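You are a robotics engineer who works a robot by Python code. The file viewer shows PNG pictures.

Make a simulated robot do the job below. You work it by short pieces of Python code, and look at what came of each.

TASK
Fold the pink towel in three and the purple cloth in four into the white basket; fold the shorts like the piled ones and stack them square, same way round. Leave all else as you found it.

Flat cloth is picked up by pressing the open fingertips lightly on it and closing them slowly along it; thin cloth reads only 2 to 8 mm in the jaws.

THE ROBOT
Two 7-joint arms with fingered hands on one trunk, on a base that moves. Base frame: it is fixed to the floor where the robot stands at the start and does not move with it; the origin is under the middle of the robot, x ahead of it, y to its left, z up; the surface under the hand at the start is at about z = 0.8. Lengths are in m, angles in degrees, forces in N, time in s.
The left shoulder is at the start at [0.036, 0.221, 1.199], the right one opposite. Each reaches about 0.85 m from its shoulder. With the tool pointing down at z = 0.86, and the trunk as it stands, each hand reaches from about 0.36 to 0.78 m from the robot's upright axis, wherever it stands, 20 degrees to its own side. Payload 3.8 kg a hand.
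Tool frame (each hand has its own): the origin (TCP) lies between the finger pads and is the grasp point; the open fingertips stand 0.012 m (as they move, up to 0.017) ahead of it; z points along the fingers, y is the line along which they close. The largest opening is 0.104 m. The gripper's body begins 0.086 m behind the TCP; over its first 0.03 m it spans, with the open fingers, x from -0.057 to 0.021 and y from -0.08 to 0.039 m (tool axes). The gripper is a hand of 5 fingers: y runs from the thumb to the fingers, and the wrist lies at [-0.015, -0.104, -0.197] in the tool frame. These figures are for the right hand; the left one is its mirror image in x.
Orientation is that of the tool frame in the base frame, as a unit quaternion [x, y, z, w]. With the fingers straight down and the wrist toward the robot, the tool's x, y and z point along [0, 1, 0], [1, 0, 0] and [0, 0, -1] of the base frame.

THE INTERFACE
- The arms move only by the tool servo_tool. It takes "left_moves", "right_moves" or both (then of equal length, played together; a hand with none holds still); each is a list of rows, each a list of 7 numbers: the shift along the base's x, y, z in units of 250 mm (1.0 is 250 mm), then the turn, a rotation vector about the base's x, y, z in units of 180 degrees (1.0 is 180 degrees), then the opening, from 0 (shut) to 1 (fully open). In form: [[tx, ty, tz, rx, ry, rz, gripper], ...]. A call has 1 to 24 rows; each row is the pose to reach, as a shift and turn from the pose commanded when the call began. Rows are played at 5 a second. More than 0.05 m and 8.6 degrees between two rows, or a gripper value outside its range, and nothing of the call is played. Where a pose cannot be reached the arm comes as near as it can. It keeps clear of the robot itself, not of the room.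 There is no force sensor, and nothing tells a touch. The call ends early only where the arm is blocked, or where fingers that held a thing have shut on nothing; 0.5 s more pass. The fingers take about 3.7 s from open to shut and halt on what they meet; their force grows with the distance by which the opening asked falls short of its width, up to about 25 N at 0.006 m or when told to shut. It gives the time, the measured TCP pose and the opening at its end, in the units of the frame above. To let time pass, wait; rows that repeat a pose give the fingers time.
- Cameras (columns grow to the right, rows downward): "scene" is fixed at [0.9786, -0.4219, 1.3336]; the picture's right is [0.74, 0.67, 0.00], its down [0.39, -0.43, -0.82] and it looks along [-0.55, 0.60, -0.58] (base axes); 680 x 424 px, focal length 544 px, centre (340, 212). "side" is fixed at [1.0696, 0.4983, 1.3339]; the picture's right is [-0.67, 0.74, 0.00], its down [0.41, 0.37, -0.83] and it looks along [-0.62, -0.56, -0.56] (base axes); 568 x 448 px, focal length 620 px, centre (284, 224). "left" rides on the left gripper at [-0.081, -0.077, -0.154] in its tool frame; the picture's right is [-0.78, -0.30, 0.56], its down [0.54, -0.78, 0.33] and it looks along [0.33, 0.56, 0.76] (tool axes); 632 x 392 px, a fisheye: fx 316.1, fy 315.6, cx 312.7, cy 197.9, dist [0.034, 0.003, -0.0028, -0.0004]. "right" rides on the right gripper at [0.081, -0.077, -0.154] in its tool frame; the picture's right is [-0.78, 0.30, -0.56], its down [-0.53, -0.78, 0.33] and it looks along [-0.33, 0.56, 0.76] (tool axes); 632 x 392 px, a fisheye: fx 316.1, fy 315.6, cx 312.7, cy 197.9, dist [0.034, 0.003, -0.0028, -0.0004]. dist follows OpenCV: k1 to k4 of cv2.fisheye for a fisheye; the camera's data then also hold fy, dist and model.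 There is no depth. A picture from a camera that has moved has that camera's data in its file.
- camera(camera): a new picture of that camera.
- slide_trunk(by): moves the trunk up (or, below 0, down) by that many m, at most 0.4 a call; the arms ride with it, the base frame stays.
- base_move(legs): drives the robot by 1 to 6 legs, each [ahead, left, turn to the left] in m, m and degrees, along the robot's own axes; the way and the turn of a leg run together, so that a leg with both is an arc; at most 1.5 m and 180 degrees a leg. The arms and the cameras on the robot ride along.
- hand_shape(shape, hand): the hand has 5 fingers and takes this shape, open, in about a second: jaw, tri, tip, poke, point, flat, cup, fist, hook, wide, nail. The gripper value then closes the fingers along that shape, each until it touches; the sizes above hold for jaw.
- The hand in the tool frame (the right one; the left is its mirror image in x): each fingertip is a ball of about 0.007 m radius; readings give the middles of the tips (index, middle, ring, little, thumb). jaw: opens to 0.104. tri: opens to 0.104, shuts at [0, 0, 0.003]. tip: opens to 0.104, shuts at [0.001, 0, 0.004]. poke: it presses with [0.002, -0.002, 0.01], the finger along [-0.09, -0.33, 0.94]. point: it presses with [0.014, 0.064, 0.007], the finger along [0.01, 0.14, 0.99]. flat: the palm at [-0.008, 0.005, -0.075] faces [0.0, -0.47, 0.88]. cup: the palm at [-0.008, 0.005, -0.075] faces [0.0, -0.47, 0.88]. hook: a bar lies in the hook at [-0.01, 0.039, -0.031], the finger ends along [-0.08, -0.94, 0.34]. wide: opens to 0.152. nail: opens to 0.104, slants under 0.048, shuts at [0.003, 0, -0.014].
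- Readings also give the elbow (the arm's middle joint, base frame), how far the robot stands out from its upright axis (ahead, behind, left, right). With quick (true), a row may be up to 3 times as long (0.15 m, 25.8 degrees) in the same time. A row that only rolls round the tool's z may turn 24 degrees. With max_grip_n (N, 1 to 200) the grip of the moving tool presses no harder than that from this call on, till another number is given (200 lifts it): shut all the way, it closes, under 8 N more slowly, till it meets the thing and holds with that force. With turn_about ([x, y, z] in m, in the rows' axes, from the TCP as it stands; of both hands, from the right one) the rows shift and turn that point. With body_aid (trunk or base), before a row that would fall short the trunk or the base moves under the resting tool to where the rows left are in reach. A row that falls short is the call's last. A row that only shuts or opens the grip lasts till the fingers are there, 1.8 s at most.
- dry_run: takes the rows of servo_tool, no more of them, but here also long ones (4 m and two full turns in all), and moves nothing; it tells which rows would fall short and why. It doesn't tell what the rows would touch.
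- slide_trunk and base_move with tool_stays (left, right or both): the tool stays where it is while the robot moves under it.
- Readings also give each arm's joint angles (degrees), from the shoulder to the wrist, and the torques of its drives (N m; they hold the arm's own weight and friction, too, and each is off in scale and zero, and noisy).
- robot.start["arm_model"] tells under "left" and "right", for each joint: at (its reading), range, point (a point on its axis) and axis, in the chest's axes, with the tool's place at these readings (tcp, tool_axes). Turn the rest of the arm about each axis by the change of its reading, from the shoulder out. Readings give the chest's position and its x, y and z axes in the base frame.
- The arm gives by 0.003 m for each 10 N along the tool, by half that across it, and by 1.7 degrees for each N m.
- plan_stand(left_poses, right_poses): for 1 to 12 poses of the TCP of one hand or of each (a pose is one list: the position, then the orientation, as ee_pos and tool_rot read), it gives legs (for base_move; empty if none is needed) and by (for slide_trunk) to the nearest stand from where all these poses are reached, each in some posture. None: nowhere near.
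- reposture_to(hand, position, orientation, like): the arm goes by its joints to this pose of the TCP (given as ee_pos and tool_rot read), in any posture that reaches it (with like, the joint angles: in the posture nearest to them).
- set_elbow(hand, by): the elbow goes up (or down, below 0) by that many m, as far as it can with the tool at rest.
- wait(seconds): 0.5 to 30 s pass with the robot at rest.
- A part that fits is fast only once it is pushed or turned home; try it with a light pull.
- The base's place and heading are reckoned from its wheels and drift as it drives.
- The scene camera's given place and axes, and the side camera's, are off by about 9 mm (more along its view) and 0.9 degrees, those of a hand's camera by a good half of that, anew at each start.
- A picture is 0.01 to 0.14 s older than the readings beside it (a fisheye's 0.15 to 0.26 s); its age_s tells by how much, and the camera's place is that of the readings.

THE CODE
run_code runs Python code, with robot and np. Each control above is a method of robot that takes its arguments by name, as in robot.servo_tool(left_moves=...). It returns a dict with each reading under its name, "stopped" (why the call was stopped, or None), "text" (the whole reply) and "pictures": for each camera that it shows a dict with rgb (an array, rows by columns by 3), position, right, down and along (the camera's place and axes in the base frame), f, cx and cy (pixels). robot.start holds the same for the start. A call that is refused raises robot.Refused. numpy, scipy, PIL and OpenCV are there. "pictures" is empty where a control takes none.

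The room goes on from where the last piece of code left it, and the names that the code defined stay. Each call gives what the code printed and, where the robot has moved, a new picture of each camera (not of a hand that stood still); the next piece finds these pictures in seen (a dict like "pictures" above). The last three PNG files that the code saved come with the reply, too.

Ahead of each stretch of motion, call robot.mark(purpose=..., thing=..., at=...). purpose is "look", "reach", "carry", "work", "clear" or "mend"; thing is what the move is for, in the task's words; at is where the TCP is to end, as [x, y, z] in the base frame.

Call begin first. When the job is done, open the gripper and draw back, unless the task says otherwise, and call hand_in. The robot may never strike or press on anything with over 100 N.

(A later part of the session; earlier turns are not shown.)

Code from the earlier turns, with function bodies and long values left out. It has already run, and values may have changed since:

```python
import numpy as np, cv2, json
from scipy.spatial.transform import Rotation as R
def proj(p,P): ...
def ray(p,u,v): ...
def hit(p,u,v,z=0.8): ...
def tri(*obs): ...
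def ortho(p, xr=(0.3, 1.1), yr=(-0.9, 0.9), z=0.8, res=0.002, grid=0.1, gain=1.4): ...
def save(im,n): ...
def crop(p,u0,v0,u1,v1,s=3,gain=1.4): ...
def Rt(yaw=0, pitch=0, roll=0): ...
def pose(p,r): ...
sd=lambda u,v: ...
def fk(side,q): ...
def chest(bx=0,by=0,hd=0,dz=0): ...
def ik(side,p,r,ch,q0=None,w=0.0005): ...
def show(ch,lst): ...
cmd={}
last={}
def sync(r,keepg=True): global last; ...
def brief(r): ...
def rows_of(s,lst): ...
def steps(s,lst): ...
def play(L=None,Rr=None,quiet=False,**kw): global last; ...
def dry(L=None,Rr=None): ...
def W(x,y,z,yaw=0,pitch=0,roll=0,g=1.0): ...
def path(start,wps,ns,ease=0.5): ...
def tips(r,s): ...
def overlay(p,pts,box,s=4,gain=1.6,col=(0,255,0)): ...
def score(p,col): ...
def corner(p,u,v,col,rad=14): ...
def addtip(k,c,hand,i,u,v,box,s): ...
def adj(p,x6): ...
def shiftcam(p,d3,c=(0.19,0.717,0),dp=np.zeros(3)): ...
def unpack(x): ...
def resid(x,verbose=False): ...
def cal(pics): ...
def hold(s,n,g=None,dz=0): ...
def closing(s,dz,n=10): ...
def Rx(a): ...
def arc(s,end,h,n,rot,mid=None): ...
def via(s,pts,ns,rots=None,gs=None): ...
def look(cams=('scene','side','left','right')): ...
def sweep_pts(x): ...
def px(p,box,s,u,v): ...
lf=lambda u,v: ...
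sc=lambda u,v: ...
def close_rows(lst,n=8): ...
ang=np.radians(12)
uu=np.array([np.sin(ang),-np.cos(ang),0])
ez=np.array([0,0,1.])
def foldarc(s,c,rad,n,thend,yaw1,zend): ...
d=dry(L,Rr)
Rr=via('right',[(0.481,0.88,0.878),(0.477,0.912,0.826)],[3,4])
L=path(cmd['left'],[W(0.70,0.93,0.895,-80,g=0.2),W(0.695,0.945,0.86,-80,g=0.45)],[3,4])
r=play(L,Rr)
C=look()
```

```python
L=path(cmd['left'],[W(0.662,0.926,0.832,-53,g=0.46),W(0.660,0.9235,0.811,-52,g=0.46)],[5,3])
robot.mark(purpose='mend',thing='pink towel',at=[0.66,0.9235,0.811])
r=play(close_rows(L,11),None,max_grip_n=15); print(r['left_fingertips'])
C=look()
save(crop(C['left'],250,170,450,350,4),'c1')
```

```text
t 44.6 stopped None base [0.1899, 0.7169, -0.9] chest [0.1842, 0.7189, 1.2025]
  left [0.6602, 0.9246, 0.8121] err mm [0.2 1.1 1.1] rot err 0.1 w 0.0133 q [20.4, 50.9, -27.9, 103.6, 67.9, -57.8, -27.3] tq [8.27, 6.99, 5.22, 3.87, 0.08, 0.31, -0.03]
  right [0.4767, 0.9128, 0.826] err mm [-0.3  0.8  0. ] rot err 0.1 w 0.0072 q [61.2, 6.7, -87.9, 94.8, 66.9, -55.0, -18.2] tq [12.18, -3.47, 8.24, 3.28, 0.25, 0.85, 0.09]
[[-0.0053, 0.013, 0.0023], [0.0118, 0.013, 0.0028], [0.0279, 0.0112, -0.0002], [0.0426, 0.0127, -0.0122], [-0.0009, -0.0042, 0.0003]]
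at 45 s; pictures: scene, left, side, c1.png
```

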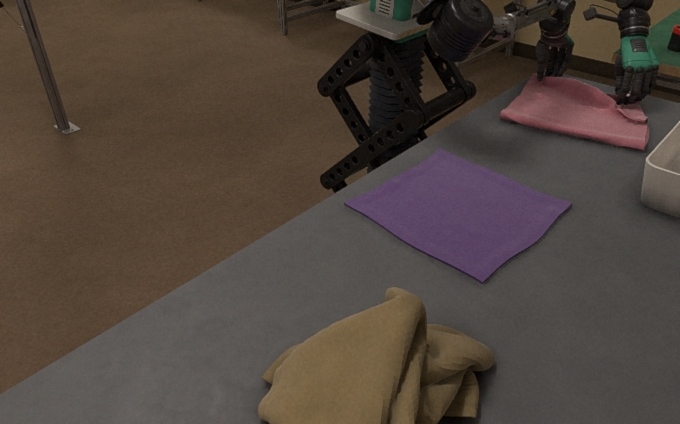

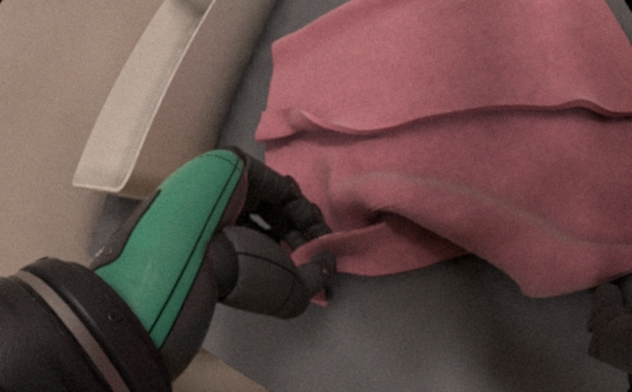

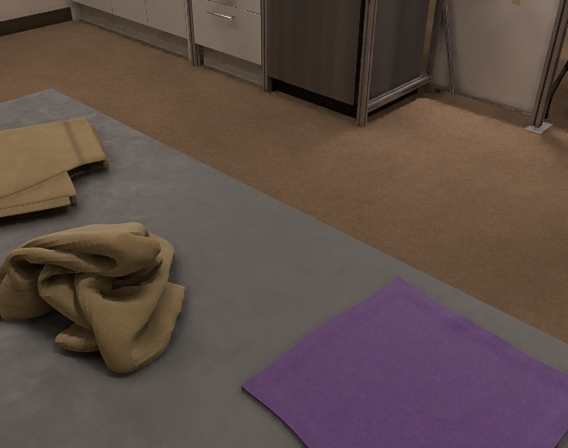

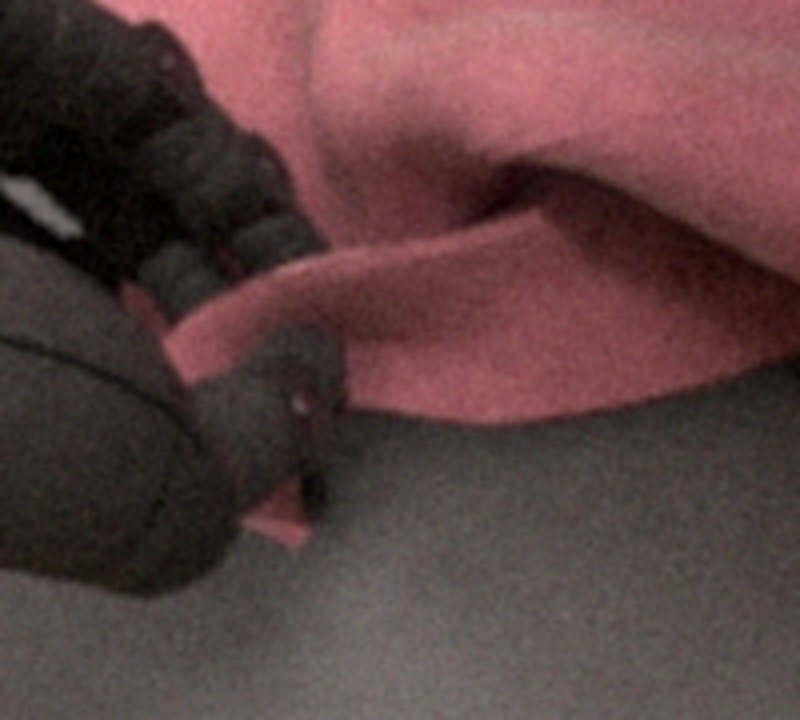

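```python
L=path(cmd['left'],[W(0.678,0.94,0.845,-66,g=0),W(0.700,0.922,0.885,-76,g=0),W(0.720,0.85,0.914,-79,g=0)],[3,3,4])
Rr=path(cmd['right'],[W(0.475,0.908,0.85,98,g=0),W(0.478,0.875,0.888,101,g=0),W(0.496,0.806,0.917,101,g=0)],[3,3,4])
robot.mark(purpose='work',thing='pink towel',at=[0.72,0.85,0.914]); r=play(L,Rr)
C=look()
save(np.hstack([ortho(C[c],xr=(0.4,0.85),yr=(0.55,1.0),z=0.812,res=0.001,grid=0.05) for c in ('scene','right','left')]),'o1')
save(crop(C['scene'],470,30,680,170,5),'c2')
```

```text
t 47.2 stopped None base [0.19, 0.7169, -0.9] chest [0.1844, 0.7187, 1.2028]
  left [0.7196, 0.8499, 0.9138] err mm [-0.4 -0.1 -0.2] rot err 0.2 w 0.0103 q [49.4, 34.9, -36.2, 85.9, 78.8, -81.8, -48.4] tq [14.01, 3.14, 6.46, 4.83, 0.34, 0.85, -0.06]
  right [0.4961, 0.8061, 0.9172] err mm [0.1 0.1 0.2] rot err 0.2 w 0.0072 q [67.3, 26.7, -78.5, 115.0, 78.8, -63.6, -20.1] tq [12.83, -1.54, 8.0, 2.19, 0.67, 0.67, 0.16]
at 47 s; pictures: scene, right, left, side, o1.png, c2.png
```

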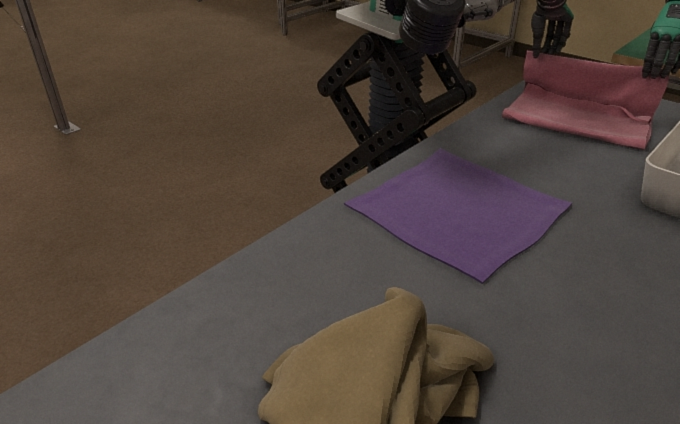

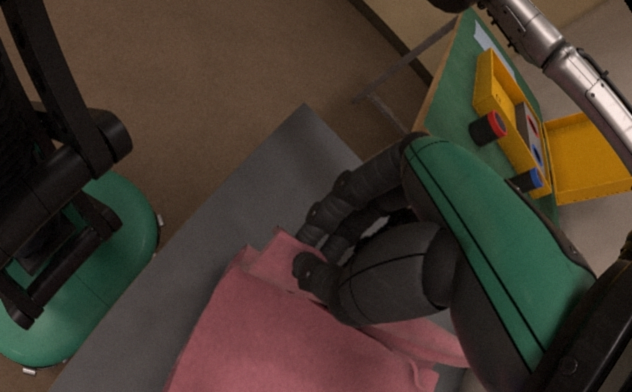

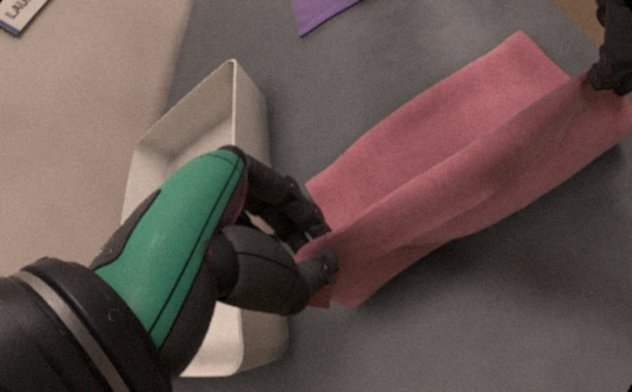

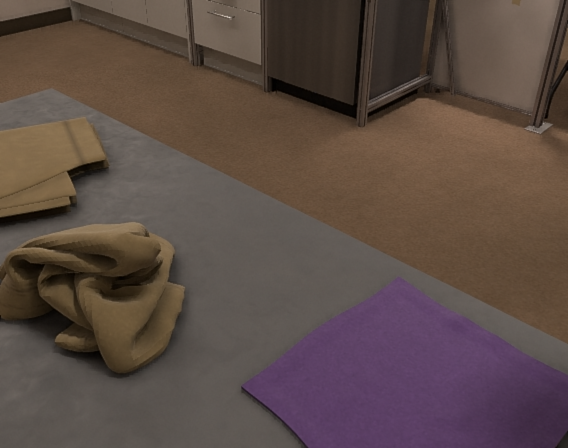

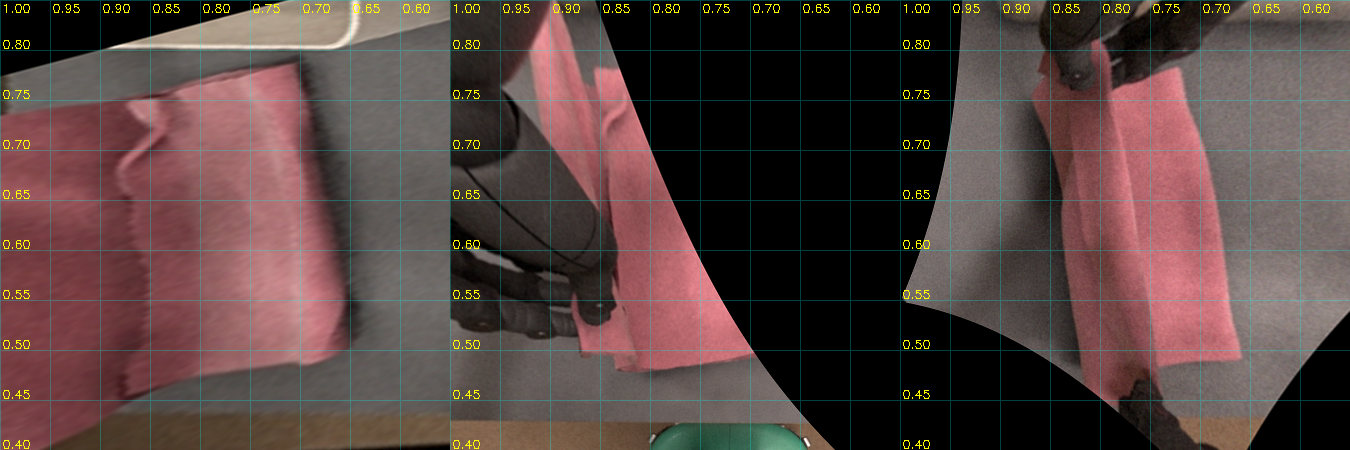

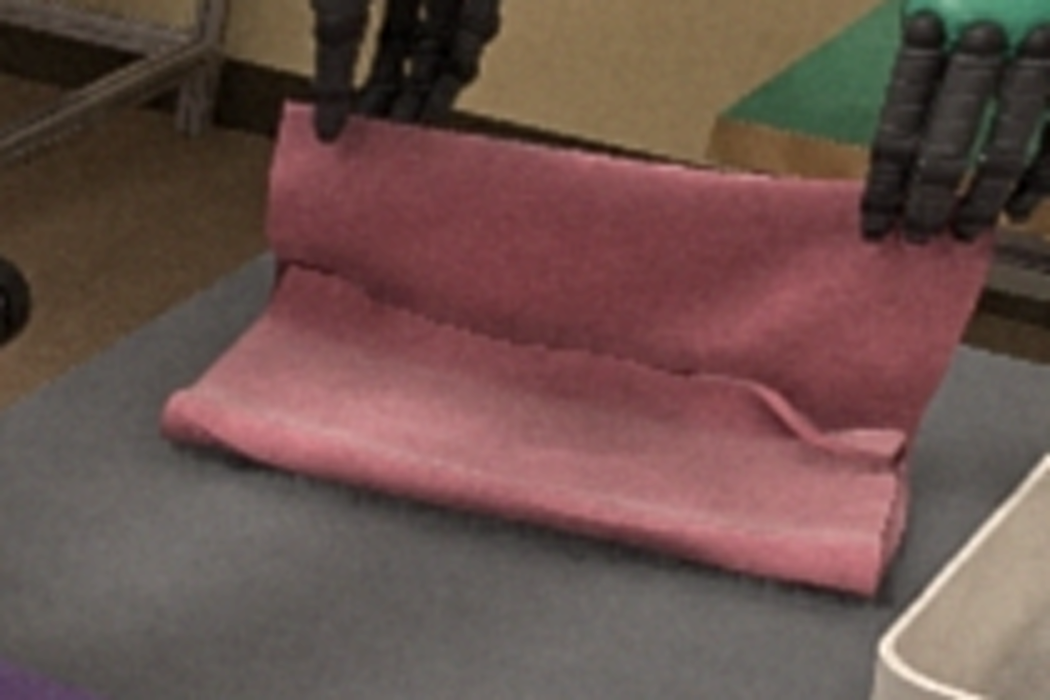

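```python
L=path(cmd['left'],[W(0.731,0.797,0.894,-79,g=0),W(0.739,0.764,0.840,-79,g=0)],[3,4])
Rr=path(cmd['right'],[W(0.507,0.752,0.897,101,g=0),W(0.515,0.715,0.840,101,g=0)],[3,4])
robot.mark(purpose='work',thing='pink towel',at=[0.739,0.764,0.84]); r=play(L,Rr)
C=look()
save(np.hstack([ortho(C[c],xr=(0.4,0.85),yr=(0.55,1.0),z=0.816,res=0.001,grid=0.05) for c in ('scene','right','left')]),'o1')
save(crop(C['scene'],470,50,680,170,5),'c2')
```

```text
t 49.2 stopped None base [0.19, 0.7169, -0.9] chest [0.1845, 0.7189, 1.2025]
  left [0.7388, 0.765, 0.8395] err mm [-0.2  1.  -0.5] rot err 0.2 w 0.0103 q [50.1, 21.6, -43.2, 72.6, 70.9, -72.5, -50.5] tq [15.09, 1.06, 5.8, 5.38, 0.3, 0.93, -0.08]
  right [0.5153, 0.7159, 0.8401] err mm [0.3 0.9 0.1] rot err 0.2 w 0.0072 q [59.7, 42.3, -80.2, 114.6, 82.6, -56.6, -38.7] tq [10.91, -0.06, 7.07, 3.36, 0.74, 0.4, 0.21]
at 49 s; pictures: scene, right, left, side, o1.png, c2.png
```

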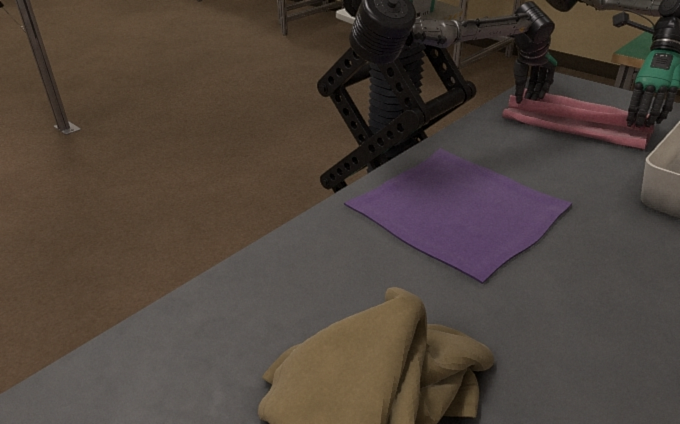

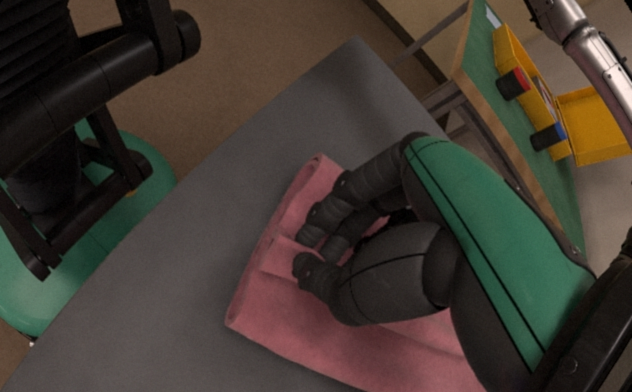

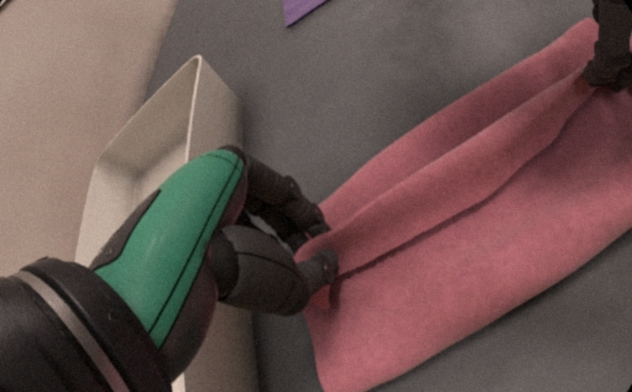

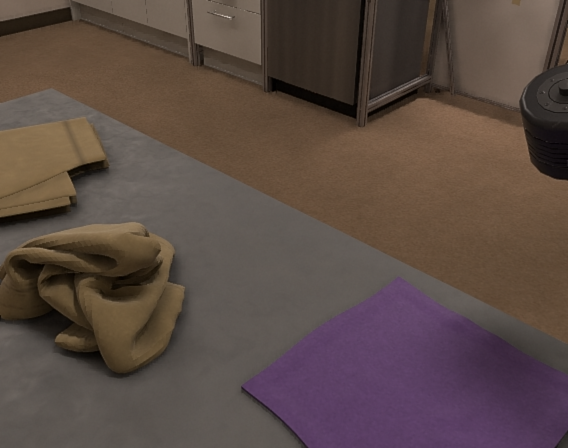

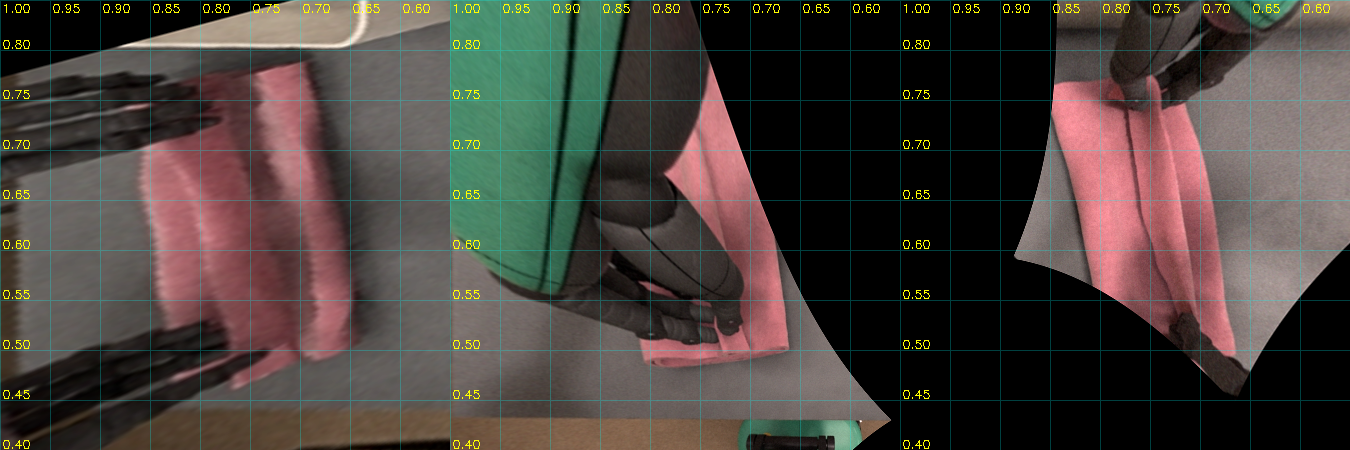

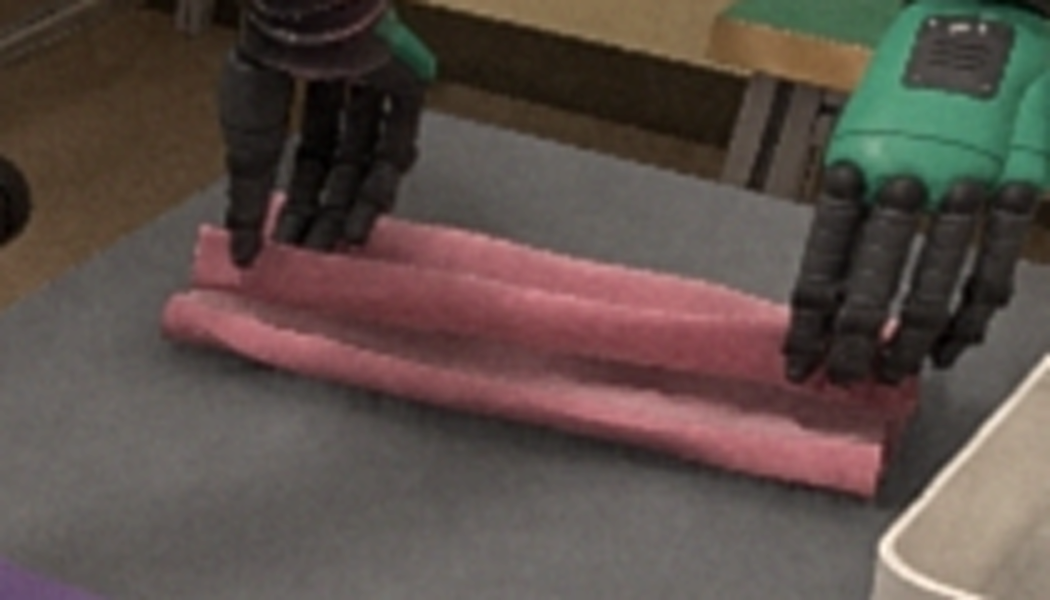

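```python
def rel(s,ds,ns,gs,zs):
    p=cmd[s][0]; return via(s,[tuple((p+uu*d_)[:2])+(z,) for d_,z in zip(ds,zs)],ns,gs=gs)
ds=[0.002,0.02,0.066,0.08]; ns=[4,2,4,2]; gs=[0.22,0.3,0.3,0.35]; zs=[0.84,0.839,0.839,0.865]
L=rel('left',ds,ns,gs,zs); Rr=rel('right',ds,ns,gs,zs)
robot.mark(purpose='clear',thing='pink towel',at=L[-1][0].round(3).tolist()); r=play(L,Rr)
C=look()
save(np.hstack([ortho(C[c],xr=(0.4,0.85),yr=(0.55,1.0),z=0.816,res=0.001,grid=0.05) for c in ('scene','right','left')]),'o1')
save(crop(C['scene'],470,50,680,170,5),'c2')
```

```text
t 53.0 stopped None base [0.1899, 0.7169, -0.9] chest [0.1845, 0.7188, 1.2025]
  left [0.7558, 0.6862, 0.8646] err mm [ 0.2  0.5 -0.4] rot err 0.2 w 0.0346 q [57.1, 10.2, -46.1, 63.3, 66.7, -71.7, -46.2] tq [15.71, -1.65, 4.62, 6.03, 0.51, 0.57, 0.0]
  right [0.5314, 0.6379, 0.8647] err mm [-0.2  1.2 -0.3] rot err 0.3 w 0.0369 q [59.6, 55.0, -74.7, 117.4, 93.4, -60.0, -50.1] tq [11.77, 1.45, 8.11, 1.95, 0.63, 0.51, 0.09]
at 53 s; pictures: scene, right, left, side, o1.png, c2.png
```

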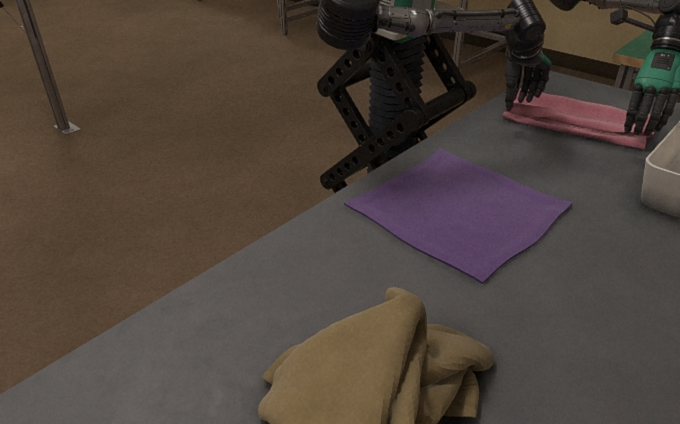

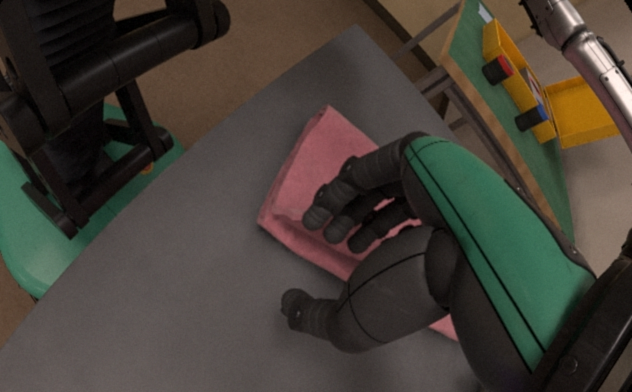

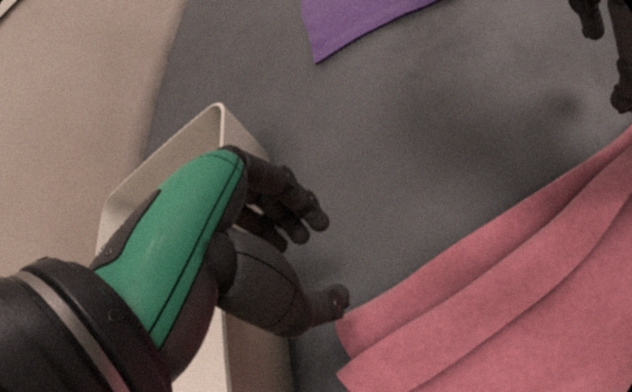

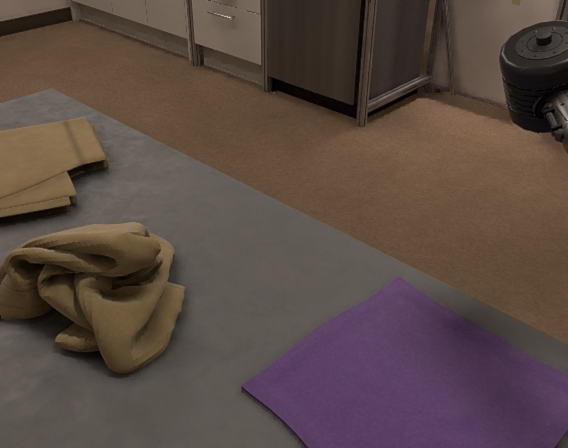

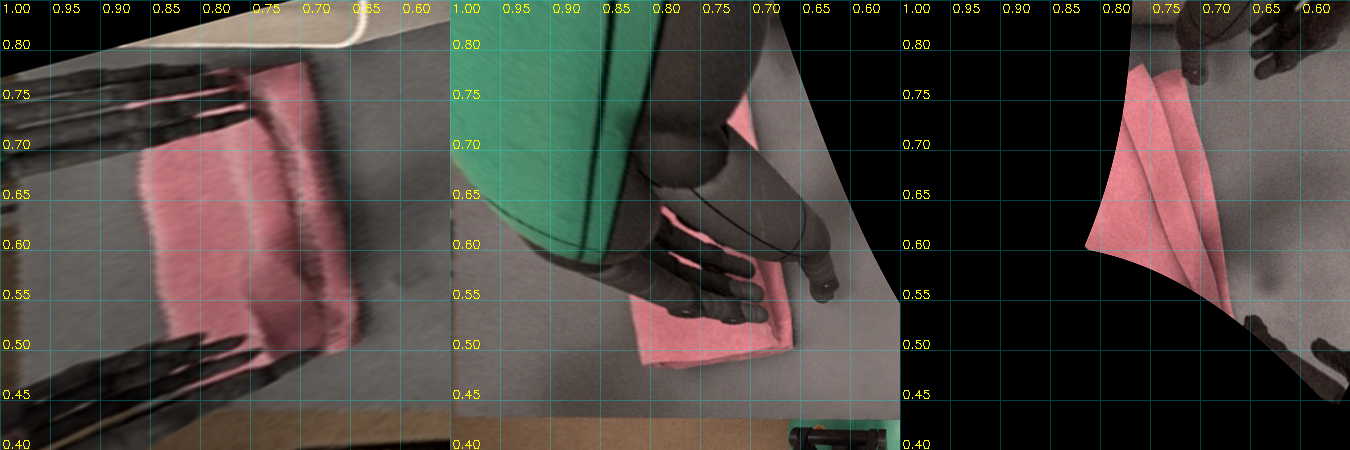

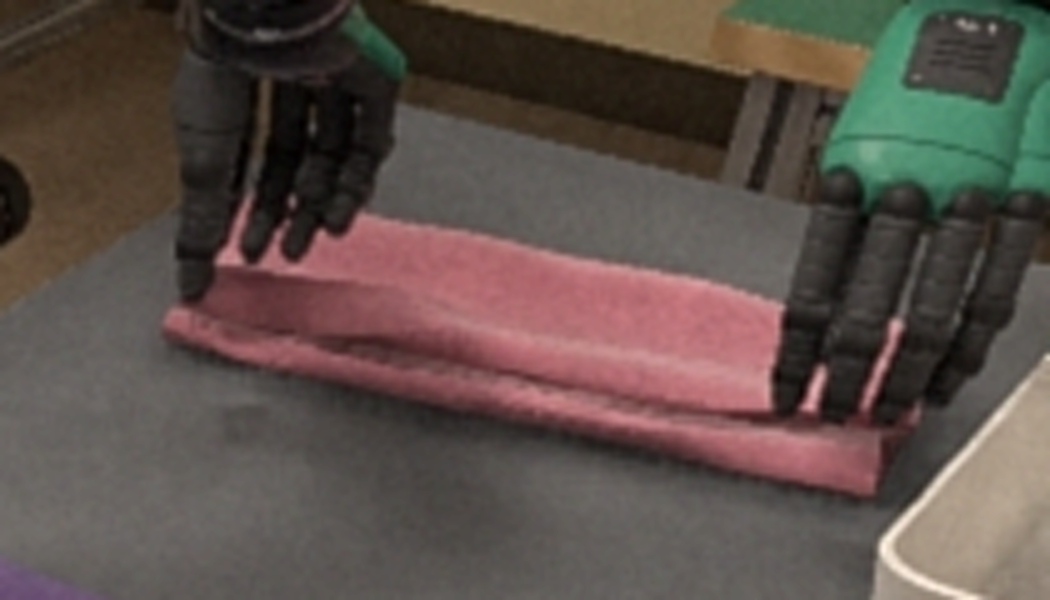

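```python
def stroke(s,x0,y0,dist,z,g=0.03):
    a=np.array([x0,y0,0]); b=a+uu*dist; c=a+uu*(dist+0.018)
    return via(s,[(x0+0.006,y0-0.02,0.865),(x0,y0+0.002,z+0.004),tuple((a+uu*0.015)[:2])+(z,),tuple(b[:2])+(z+0.001,),tuple(c[:2])+(0.86,)],[4,3,1,3,2],gs=[0.1,g,g,g,g])
L=stroke('left',0.716,0.794,0.062,0.8305); Rr=stroke('right',0.538,0.728,0.052,0.8315)
d=dry(L,Rr)
if 'every row' in d['text']:
    robot.mark(purpose='work',thing='pink towel',at=L[-1][0].round(3).tolist()); r=play(L,Rr)
    C=look()
    save(np.hstack([ortho(C[c],xr=(0.4,0.85),yr=(0.55,1.0),z=0.816,res=0.001,grid=0.05) for c in ('scene','right','left')]),'o1')
    save(crop(C['scene'],470,50,680,170,5),'c2')
```

```text
every row is in reach
left fingertips at the last pose, as now bent (base frame): [[0.731, 0.691, 0.856], [0.748, 0.694, 0.856], [0.765, 0.697, 0.859], [0.779, 0.698, 0.872], [0.727, 0.742, 0.857]]
right fingertips at the last pose, as now bent (base frame): [[0.542, 0.683, 0.856], [0.558, 0.687, 0.856], [0.575, 0.691, 0.86], [0.589, 0.696, 0.872], [0.557, 0.635, 0.857]]
t 56.1 stopped None base [0.1899, 0.7169, -0.9] chest [0.1845, 0.7188, 1.2021]
  left [0.7321, 0.7165, 0.8597] err mm [-0.5  0.8 -0.3] rot err 0.1 w 0.0034 q [52.3, 17.3, -45.5, 74.1, 67.7, -72.7, -44.0] tq [15.31, -1.67, 5.34, 5.52, 0.58, 0.61, -0.02]
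  right [0.5521, 0.6601, 0.8596] err mm [-0.5  0.6 -0.4] rot err 0.2 w 0.0004 q [60.7, 48.9, -75.0, 111.8, 92.5, -60.8, -49.5] tq [12.71, 0.96, 7.86, 2.13, 0.58, 0.56, 0.09]
at 56 s; pictures: scene, right, left, side, o1.png, c2.png
```

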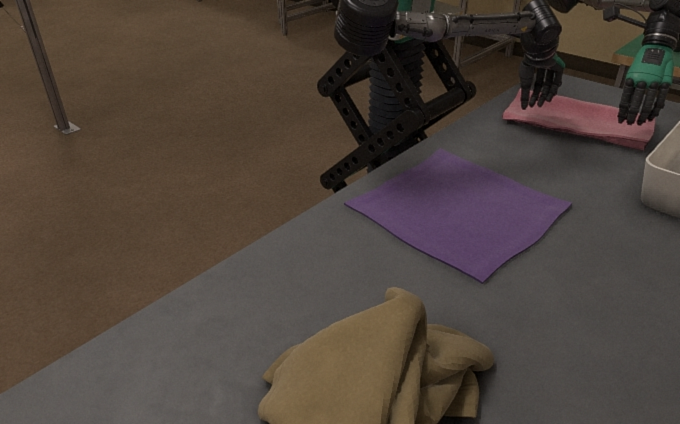

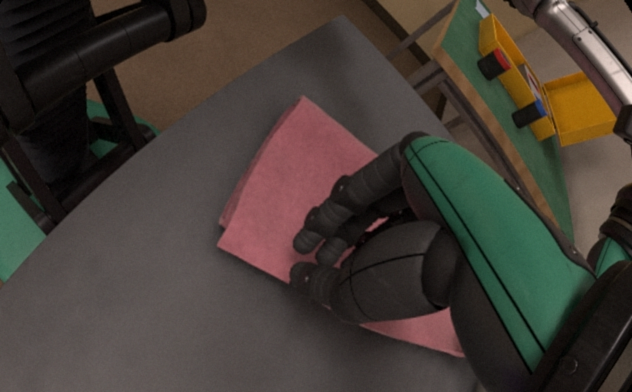

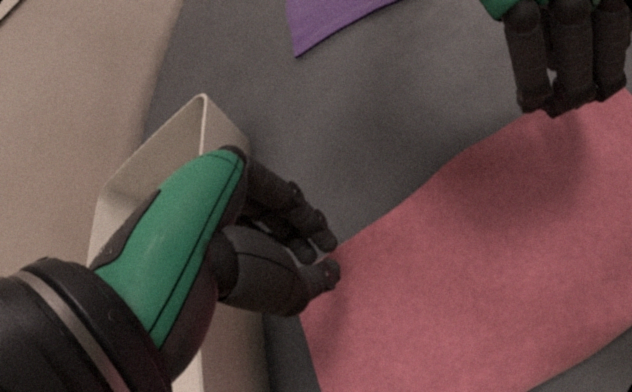

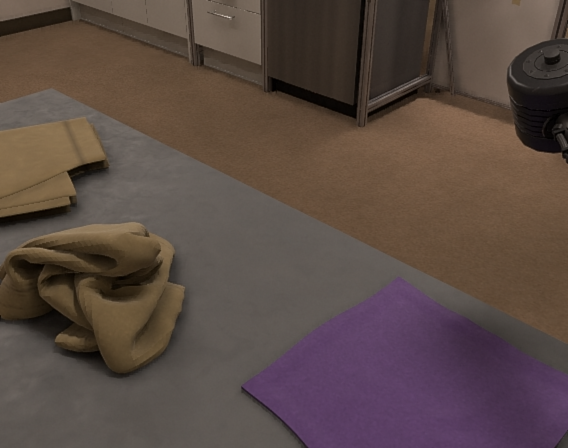

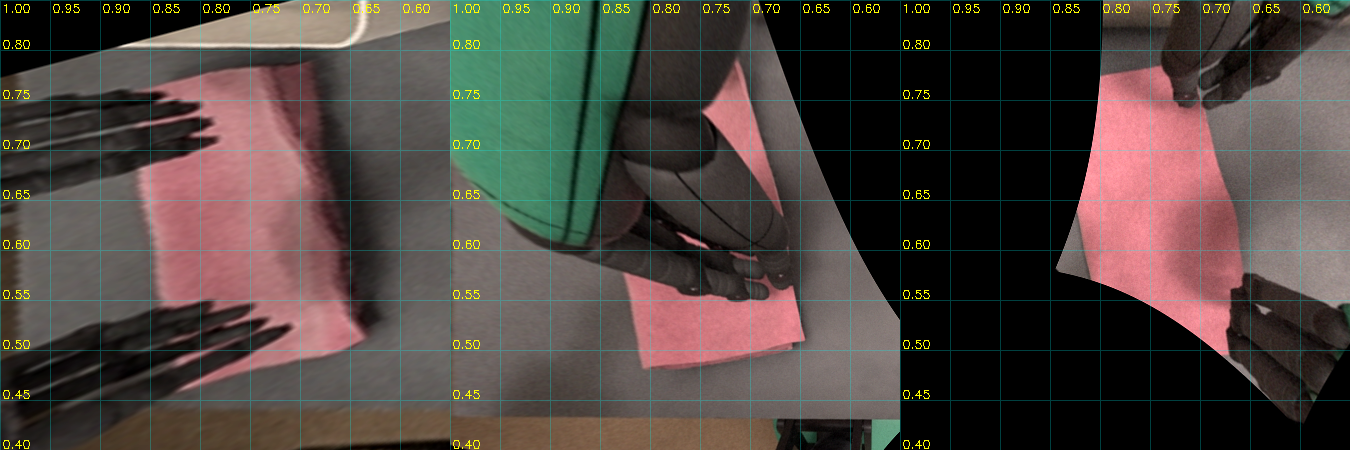

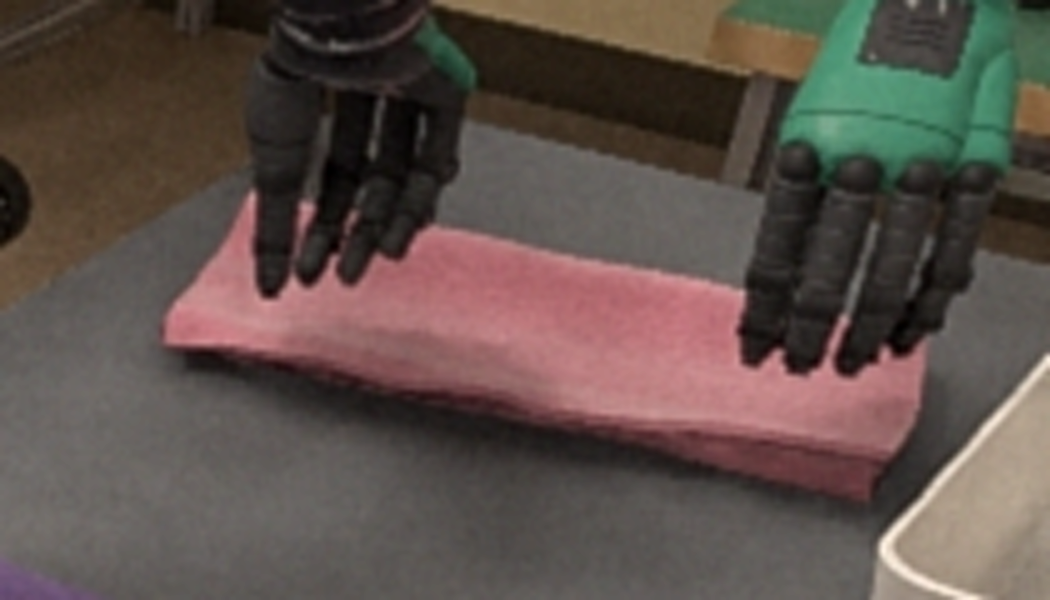

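```python
ch=(np.array(last['chest position']),np.array(last['chest axes']).T)
def showq(ch,side,lst,q0=None):
    q=np.array(last[side+'_joint angles']) if q0 is None else q0
    for p,ypr in lst:
        q,e,a,pts=ik(side,p,Rt(*ypr),ch,q)
        print(side,p,ypr,q.round(0),round(e,4),round(a,1),'elb',pts[3].round(2),'wr',pts[5].round(2))
showq(ch,'right',[([0.55,0.66,0.87],(60,0)),([0.55,0.66,0.87],(20,0)),([0.55,0.66,0.87],(-30,-5)),([0.545,0.675,0.82],(-77,-14)),([0.545,0.685,0.815],(-77,-28)),([0.56,0.68,0.95],(-70,-10)),([0.68,0.6,1.06],(-35,0)),([0.87,0.59,1.07],(0,15)),([0.95,0.59,0.92],(0,25)),([1.01,0.59,0.835],(0,30)),([1.01,0.59,0.835],(0,40))])
showq(ch,'left',[([0.76,0.725,0.82],(-77,-14)),([0.76,0.735,0.815],(-77,-28)),([0.77,0.76,0.95],(-70,-10)),([0.81,0.79,1.06],(-35,0)),([0.87,0.815,1.07],(0,15)),([0.95,0.815,0.92],(0,25)),([1.01,0.815,0.835],(0,30)),([1.01,0.815,0.835],(0,40))])
```

```text
right [0.55, 0.66, 0.87] (60, 0) [ 48.  55. -67. 128.  55. -56.   7.] 0.0 0.0 elb [0.35 0.27 1.07] wr [0.51 0.56 1.07]
right [0.55, 0.66, 0.87] (20, 0) [ 38.  46. -64. 135.  21. -80.  54.] 0.0 0.0 elb [0.35 0.3  1.02] wr [0.46 0.61 1.07]
right [0.55, 0.66, 0.87] (-30, -5) [  54.   31.  -78.  126.   25. -113.  107.] 0.0 0.0 elb [0.42 0.37 1.03] wr [0.47 0.69 1.08]
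right [0.545, 0.675, 0.82] (-77, -14) [  61.   24.  -85.  109.   49. -113.  158.] 0.0 0.0 elb [0.45 0.4  1.04] wr [0.52 0.72 1.04]
right [0.545, 0.685, 0.815] (-77, -28) [  57.   31.  -79.  112.   52. -101.  153.] 0.0 0.0 elb [0.43 0.37 1.04] wr [0.53 0.68 1.04]
right [0.56, 0.68, 0.95] (-70, -10) [  91.   22.  -93.  114.   76. -113.  160.] 0.0 0.0 elb [0.5  0.41 1.18] wr [0.52 0.74 1.16]
right [0.68, 0.6, 1.06] (-35, 0) [ 108.   37.  -94.  111.   65. -101.  105.] 0.0 0.0 elb [0.46 0.34 1.25] wr [0.59 0.65 1.26]
right [0.87, 0.59, 1.07] (0, 15) [104.  34. -98.  83.  54. -57.  61.] 0.0 0.0 elb [0.47 0.35 1.24] wr [0.72 0.58 1.23]
right [0.95, 0.59, 0.92] (0, 25) [  85.   20. -100.   56.   26.  -35.   77.] 0.0 0.0 elb [0.5  0.42 1.15] wr [0.77 0.58 1.05]
right [1.01, 0.59, 0.835] (0, 30) [ 73.  -2. -96.  11.  -2. -12.  98.] 0.0302 1.4 elb [0.49 0.53 1.09] wr [0.79 0.57 0.96]
right [1.01, 0.59, 0.835] (0, 40) [  74.   -4. -136.   11.  -12.  -19.  147.] 0.0287 0.6 elb [0.48 0.53 1.07] wr [0.78 0.57 0.93]
left [0.76, 0.725, 0.82] (-77, -14) [ 61.   8. -52.  54.  60. -75. -44.] 0.0 0.0 elb [0.48 0.95 1.05] wr [0.76 0.78 1.04]
left [0.76, 0.735, 0.815] (-77, -28) [ 68.  -1. -58.  39.  55. -80. -43.] 0.0 0.0 elb [0.49 0.9  1.08] wr [0.77 0.74 1.04]
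left [0.77, 0.76, 0.95] (-70, -10) [ 66.  16. -45.  69.  63. -86. -33.] 0.0 0.0 elb [0.49 0.99 1.08] wr [0.76 0.83 1.16]
left [0.81, 0.79, 1.06] (-35, 0) [ 69.  20. -37.  80.  50. -86.   2.] 0.0 0.0 elb [0.49 1.02 1.1 ] wr [0.73 0.86 1.26]
left [0.87, 0.815, 1.07] (0, 15) [ 65.  18. -39.  83.  19. -80.  36.] 0.0 0.0 elb [0.49 1.01 1.08] wr [0.72 0.83 1.23]
left [0.95, 0.815, 0.92] (0, 25) [ 59.  12. -45.  57.   3. -44.  44.] 0.0 0.0 elb [0.48 0.97 1.04] wr [0.77 0.83 1.05]
left [1.01, 0.815, 0.835] (0, 30) [ 68.  -4. -47.  11. -32. -13.  79.] 0.0267 1.4 elb [0.5  0.89 1.09] wr [0.79 0.84 0.96]
left [1.01, 0.815, 0.835] (0, 40) [ 66.  -3. -59.  11. -68. -16. 126.] 0.0253 0.8 elb [0.49 0.89 1.07] wr [0.78 0.84 0.93]
at 56 s; pictures: none, as the robot has not moved
```

```python
Rr=path(cmd['right'],[W(0.555,0.65,0.865,42,-4,g=0.17),W(0.555,0.655,0.86,-18,-10,g=0.34),W(0.542,0.668,0.845,-77,-15,g=0.5)],[8,8,8])
L=path(cmd['left'],[W(0.762,0.717,0.862,-77,-8,g=0.3),W(0.762,0.719,0.845,-77,-15,g=0.5)],[12,12])
print(steps('right',Rr))
d=dry(L,Rr)
if 'every row' in d['text']:
    robot.mark(purpose='reach',thing='pink towel',at=[0.542,0.668,0.845]); r=play(L,Rr)
    C=look()
    save(np.hstack([ortho(C[c],xr=(0.4,0.85),yr=(0.55,1.0),z=0.816,res=0.001,grid=0.05) for c in ('scene','right','left')]),'o1')
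    print(tips(r,'left'),tips(r,'right'))
```

```text
(np.float64(0.004033192262614105), np.float64(7.533931390866832))
every row is in reach
left fingertips at the last pose, as now bent (base frame): [[0.758, 0.711, 0.839], [0.774, 0.715, 0.839], [0.791, 0.717, 0.842], [0.807, 0.716, 0.854], [0.76, 0.729, 0.845]]
right fingertips at the last pose, as now bent (base frame): [[0.549, 0.663, 0.839], [0.533, 0.659, 0.839], [0.516, 0.654, 0.842], [0.503, 0.646, 0.854], [0.539, 0.679, 0.844]]
t 61.5 stopped None base [0.19, 0.7169, -0.9] chest [0.1844, 0.7187, 1.2027]
  left [0.7619, 0.7201, 0.845] err mm [-0.1  1.1  0. ] rot err 0.2 w 0.0517 q [63.1, 7.3, -52.6, 54.7, 60.4, -77.5, -42.3] tq [15.95, -2.2, 4.21, 5.48, 0.27, 0.37, 0.04]
  right [0.5419, 0.6677, 0.8452] err mm [-0.1 -0.3  0.2] rot err 0.3 w 0.0498 q [61.7, 26.0, -82.3, 113.6, 51.1, -115.3, 158.0] tq [12.0, -1.49, 7.28, 2.29, -0.23, -0.31, 0.05]
[[0.7634 0.6886 0.8323]
 [0.7799 0.6918 0.8326]
 [0.7967 0.6949 0.8366]
 [0.8113 0.6923 0.8471]
 [0.7554 0.7533 0.8509]] [[0.5539 0.6397 0.8336]
 [0.5386 0.635  0.8324]
 [0.5216 0.63   0.8367]
 [0.5088 0.6219 0.8474]
 [0.5344 0.7007 0.8502]]
at 61 s; pictures: scene, right, left, side, o1.png
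```

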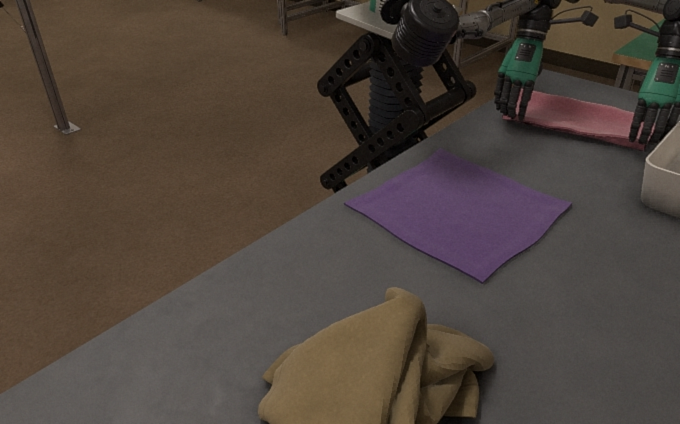

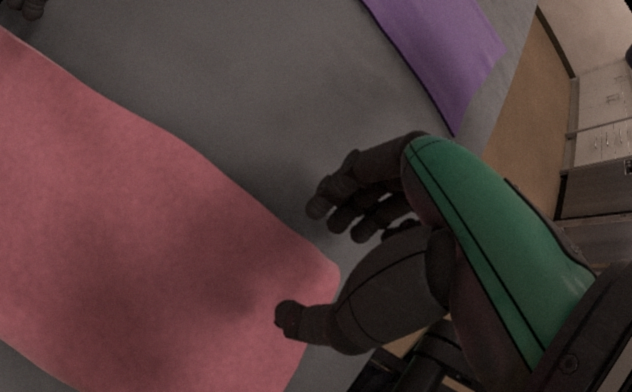

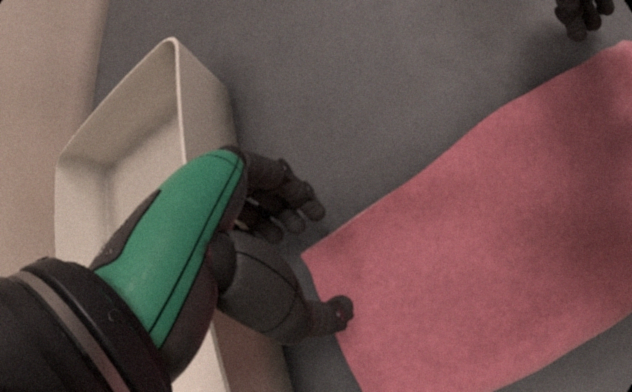

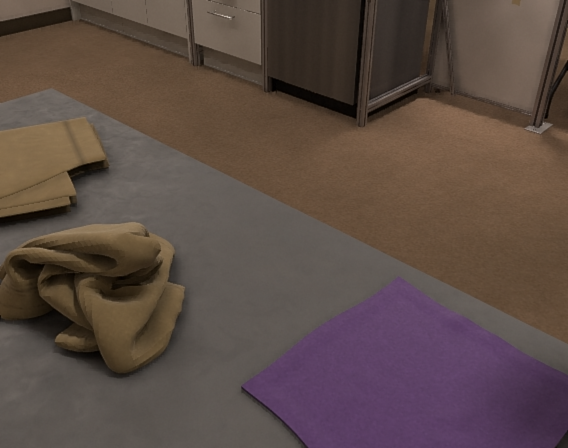

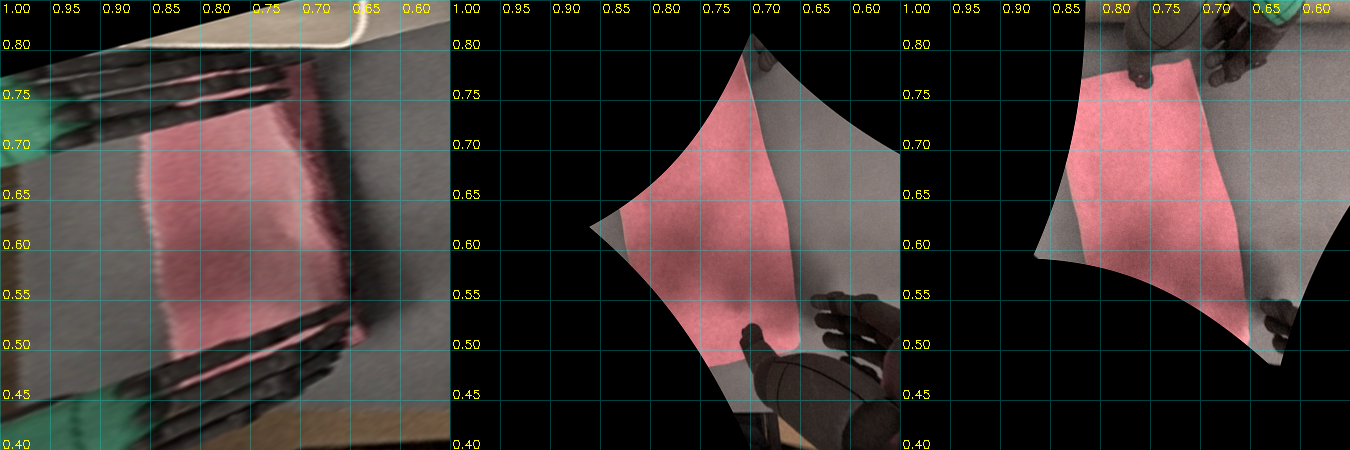

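```python
def clamp_rows(thumb_xy,yaw,ztab,g0,g1,ph0,ph1,n,nend=3):
    out=[]
    for i in range(n+1):
        g=g0+(g1-g0)*i/n; ph=ph0+(ph1-ph0)*i/n; w=0.104*g; r_=Rt(yaw,-ph)
        f=r_.apply([0,w/2+0.007,0.004]); t=r_.apply([0,-w/2-0.007,0.0025])
        p=np.array([thumb_xy[0]-t[0],thumb_xy[1]-t[1],ztab+0.007-f[2]])
        out.append((p,r_,g))
    p,r_,g=out[-1]
    return out+[(p,r_,g1*(1-(k+1)/nend)) for k in range(nend)]
Lc=clamp_rows((0.753,0.755),-77,0.8002,0.5,0.14,15,27,8); Rc=clamp_rows((0.533,0.703),-77,0.8032,0.5,0.14,15,27,8)
L=path(cmd['left'],[Lc[0]],[3])+Lc[1:]; Rr=path(cmd['right'],[Rc[0]],[3])+Rc[1:]
print(np.array([np.r_[a[0],b[0],a[2]] for a,b in zip(L,Rr)]))
d=dry(L,Rr)
if 'every row' in d['text']:
    robot.mark(purpose='reach',thing='pink towel',at=Rr[-1][0].round(3).tolist()); r=play(L,Rr,max_grip_n=12)
    C=look(); print(r['left_fingertips'],r['right_fingertips'])
    save(crop(C['scene'],470,50,680,170,5),'c2')
    save(np.hstack([crop(C['right'],220,170,380,350,4),crop(C['left'],250,170,410,350,4)]),'c1')
```

```text
[[0.7615 0.7203 0.8376 0.5415 0.669  0.8385 0.5   ]
 [0.7608 0.7221 0.827  0.5408 0.6703 0.8291 0.5   ]
 [0.7603 0.7233 0.8196 0.5403 0.6713 0.8226 0.5   ]
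 [0.7598 0.7257 0.8197 0.5398 0.6737 0.8227 0.455 ]
 [0.7592 0.728  0.8198 0.5392 0.676  0.8228 0.41  ]
 [0.7587 0.7303 0.8196 0.5387 0.6783 0.8226 0.365 ]
 [0.7582 0.7326 0.8194 0.5382 0.6806 0.8224 0.32  ]
 [0.7576 0.7349 0.819  0.5376 0.6829 0.822  0.275 ]
 [0.7571 0.7371 0.8186 0.5371 0.6851 0.8216 0.23  ]
 [0.7566 0.7393 0.818  0.5366 0.6873 0.821  0.185 ]
 [0.7561 0.7415 0.8172 0.5361 0.6895 0.8202 0.14  ]
 [0.7561 0.7415 0.8172 0.5361 0.6895 0.8202 0.0933]
 [0.7561 0.7415 0.8172 0.5361 0.6895 0.8202 0.0467]
 [0.7561 0.7415 0.8172 0.5361 0.6895 0.8202 0.    ]]
every row is in reach
left fingertips at the last pose, as now bent (base frame): [[0.756, 0.714, 0.799], [0.773, 0.718, 0.799], [0.79, 0.719, 0.802], [0.805, 0.715, 0.812], [0.75, 0.774, 0.83]]
right fingertips at the last pose, as now bent (base frame): [[0.548, 0.665, 0.802], [0.531, 0.661, 0.802], [0.515, 0.655, 0.805], [0.502, 0.645, 0.815], [0.528, 0.721, 0.832]]
t 65.2 stopped None base [0.19, 0.7169, -0.9] chest [0.1843, 0.7188, 1.2026]
  left [0.7561, 0.7422, 0.8177] err mm [-0.   0.7  0.5] rot err 0.1 w 0.0163 q [65.7, 2.6, -57.7, 45.3, 55.2, -80.9, -42.0] tq [16.42, -2.17, 3.76, 4.46, 0.08, 0.22, -0.01]
  right [0.5365, 0.6897, 0.8202] err mm [ 0.4  0.2 -0. ] rot err 0.1 w 0.0099 q [56.3, 29.7, -79.1, 113.7, 51.4, -103.3, 154.5] tq [11.26, -0.32, 6.37, 2.91, 0.12, -0.04, 0.05]
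[[-0.0073, 0.0131, 0.0025], [0.0107, 0.0156, 0.0038], [0.0279, 0.0095, -0.0001], [0.0414, 0.0119, -0.0125], [-0.0018, -0.0095, 0.0008]] [[0.0057, 0.0087, 0.0042], [-0.0109, 0.0117, 0.0043], [-0.0283, 0.0066, -0.0002], [-0.0429, 0.0092, -0.0119], [0.0012, -0.0098, 0.0031]]
at 65 s; pictures: scene, right, left, side, c2.png, c1.png
```

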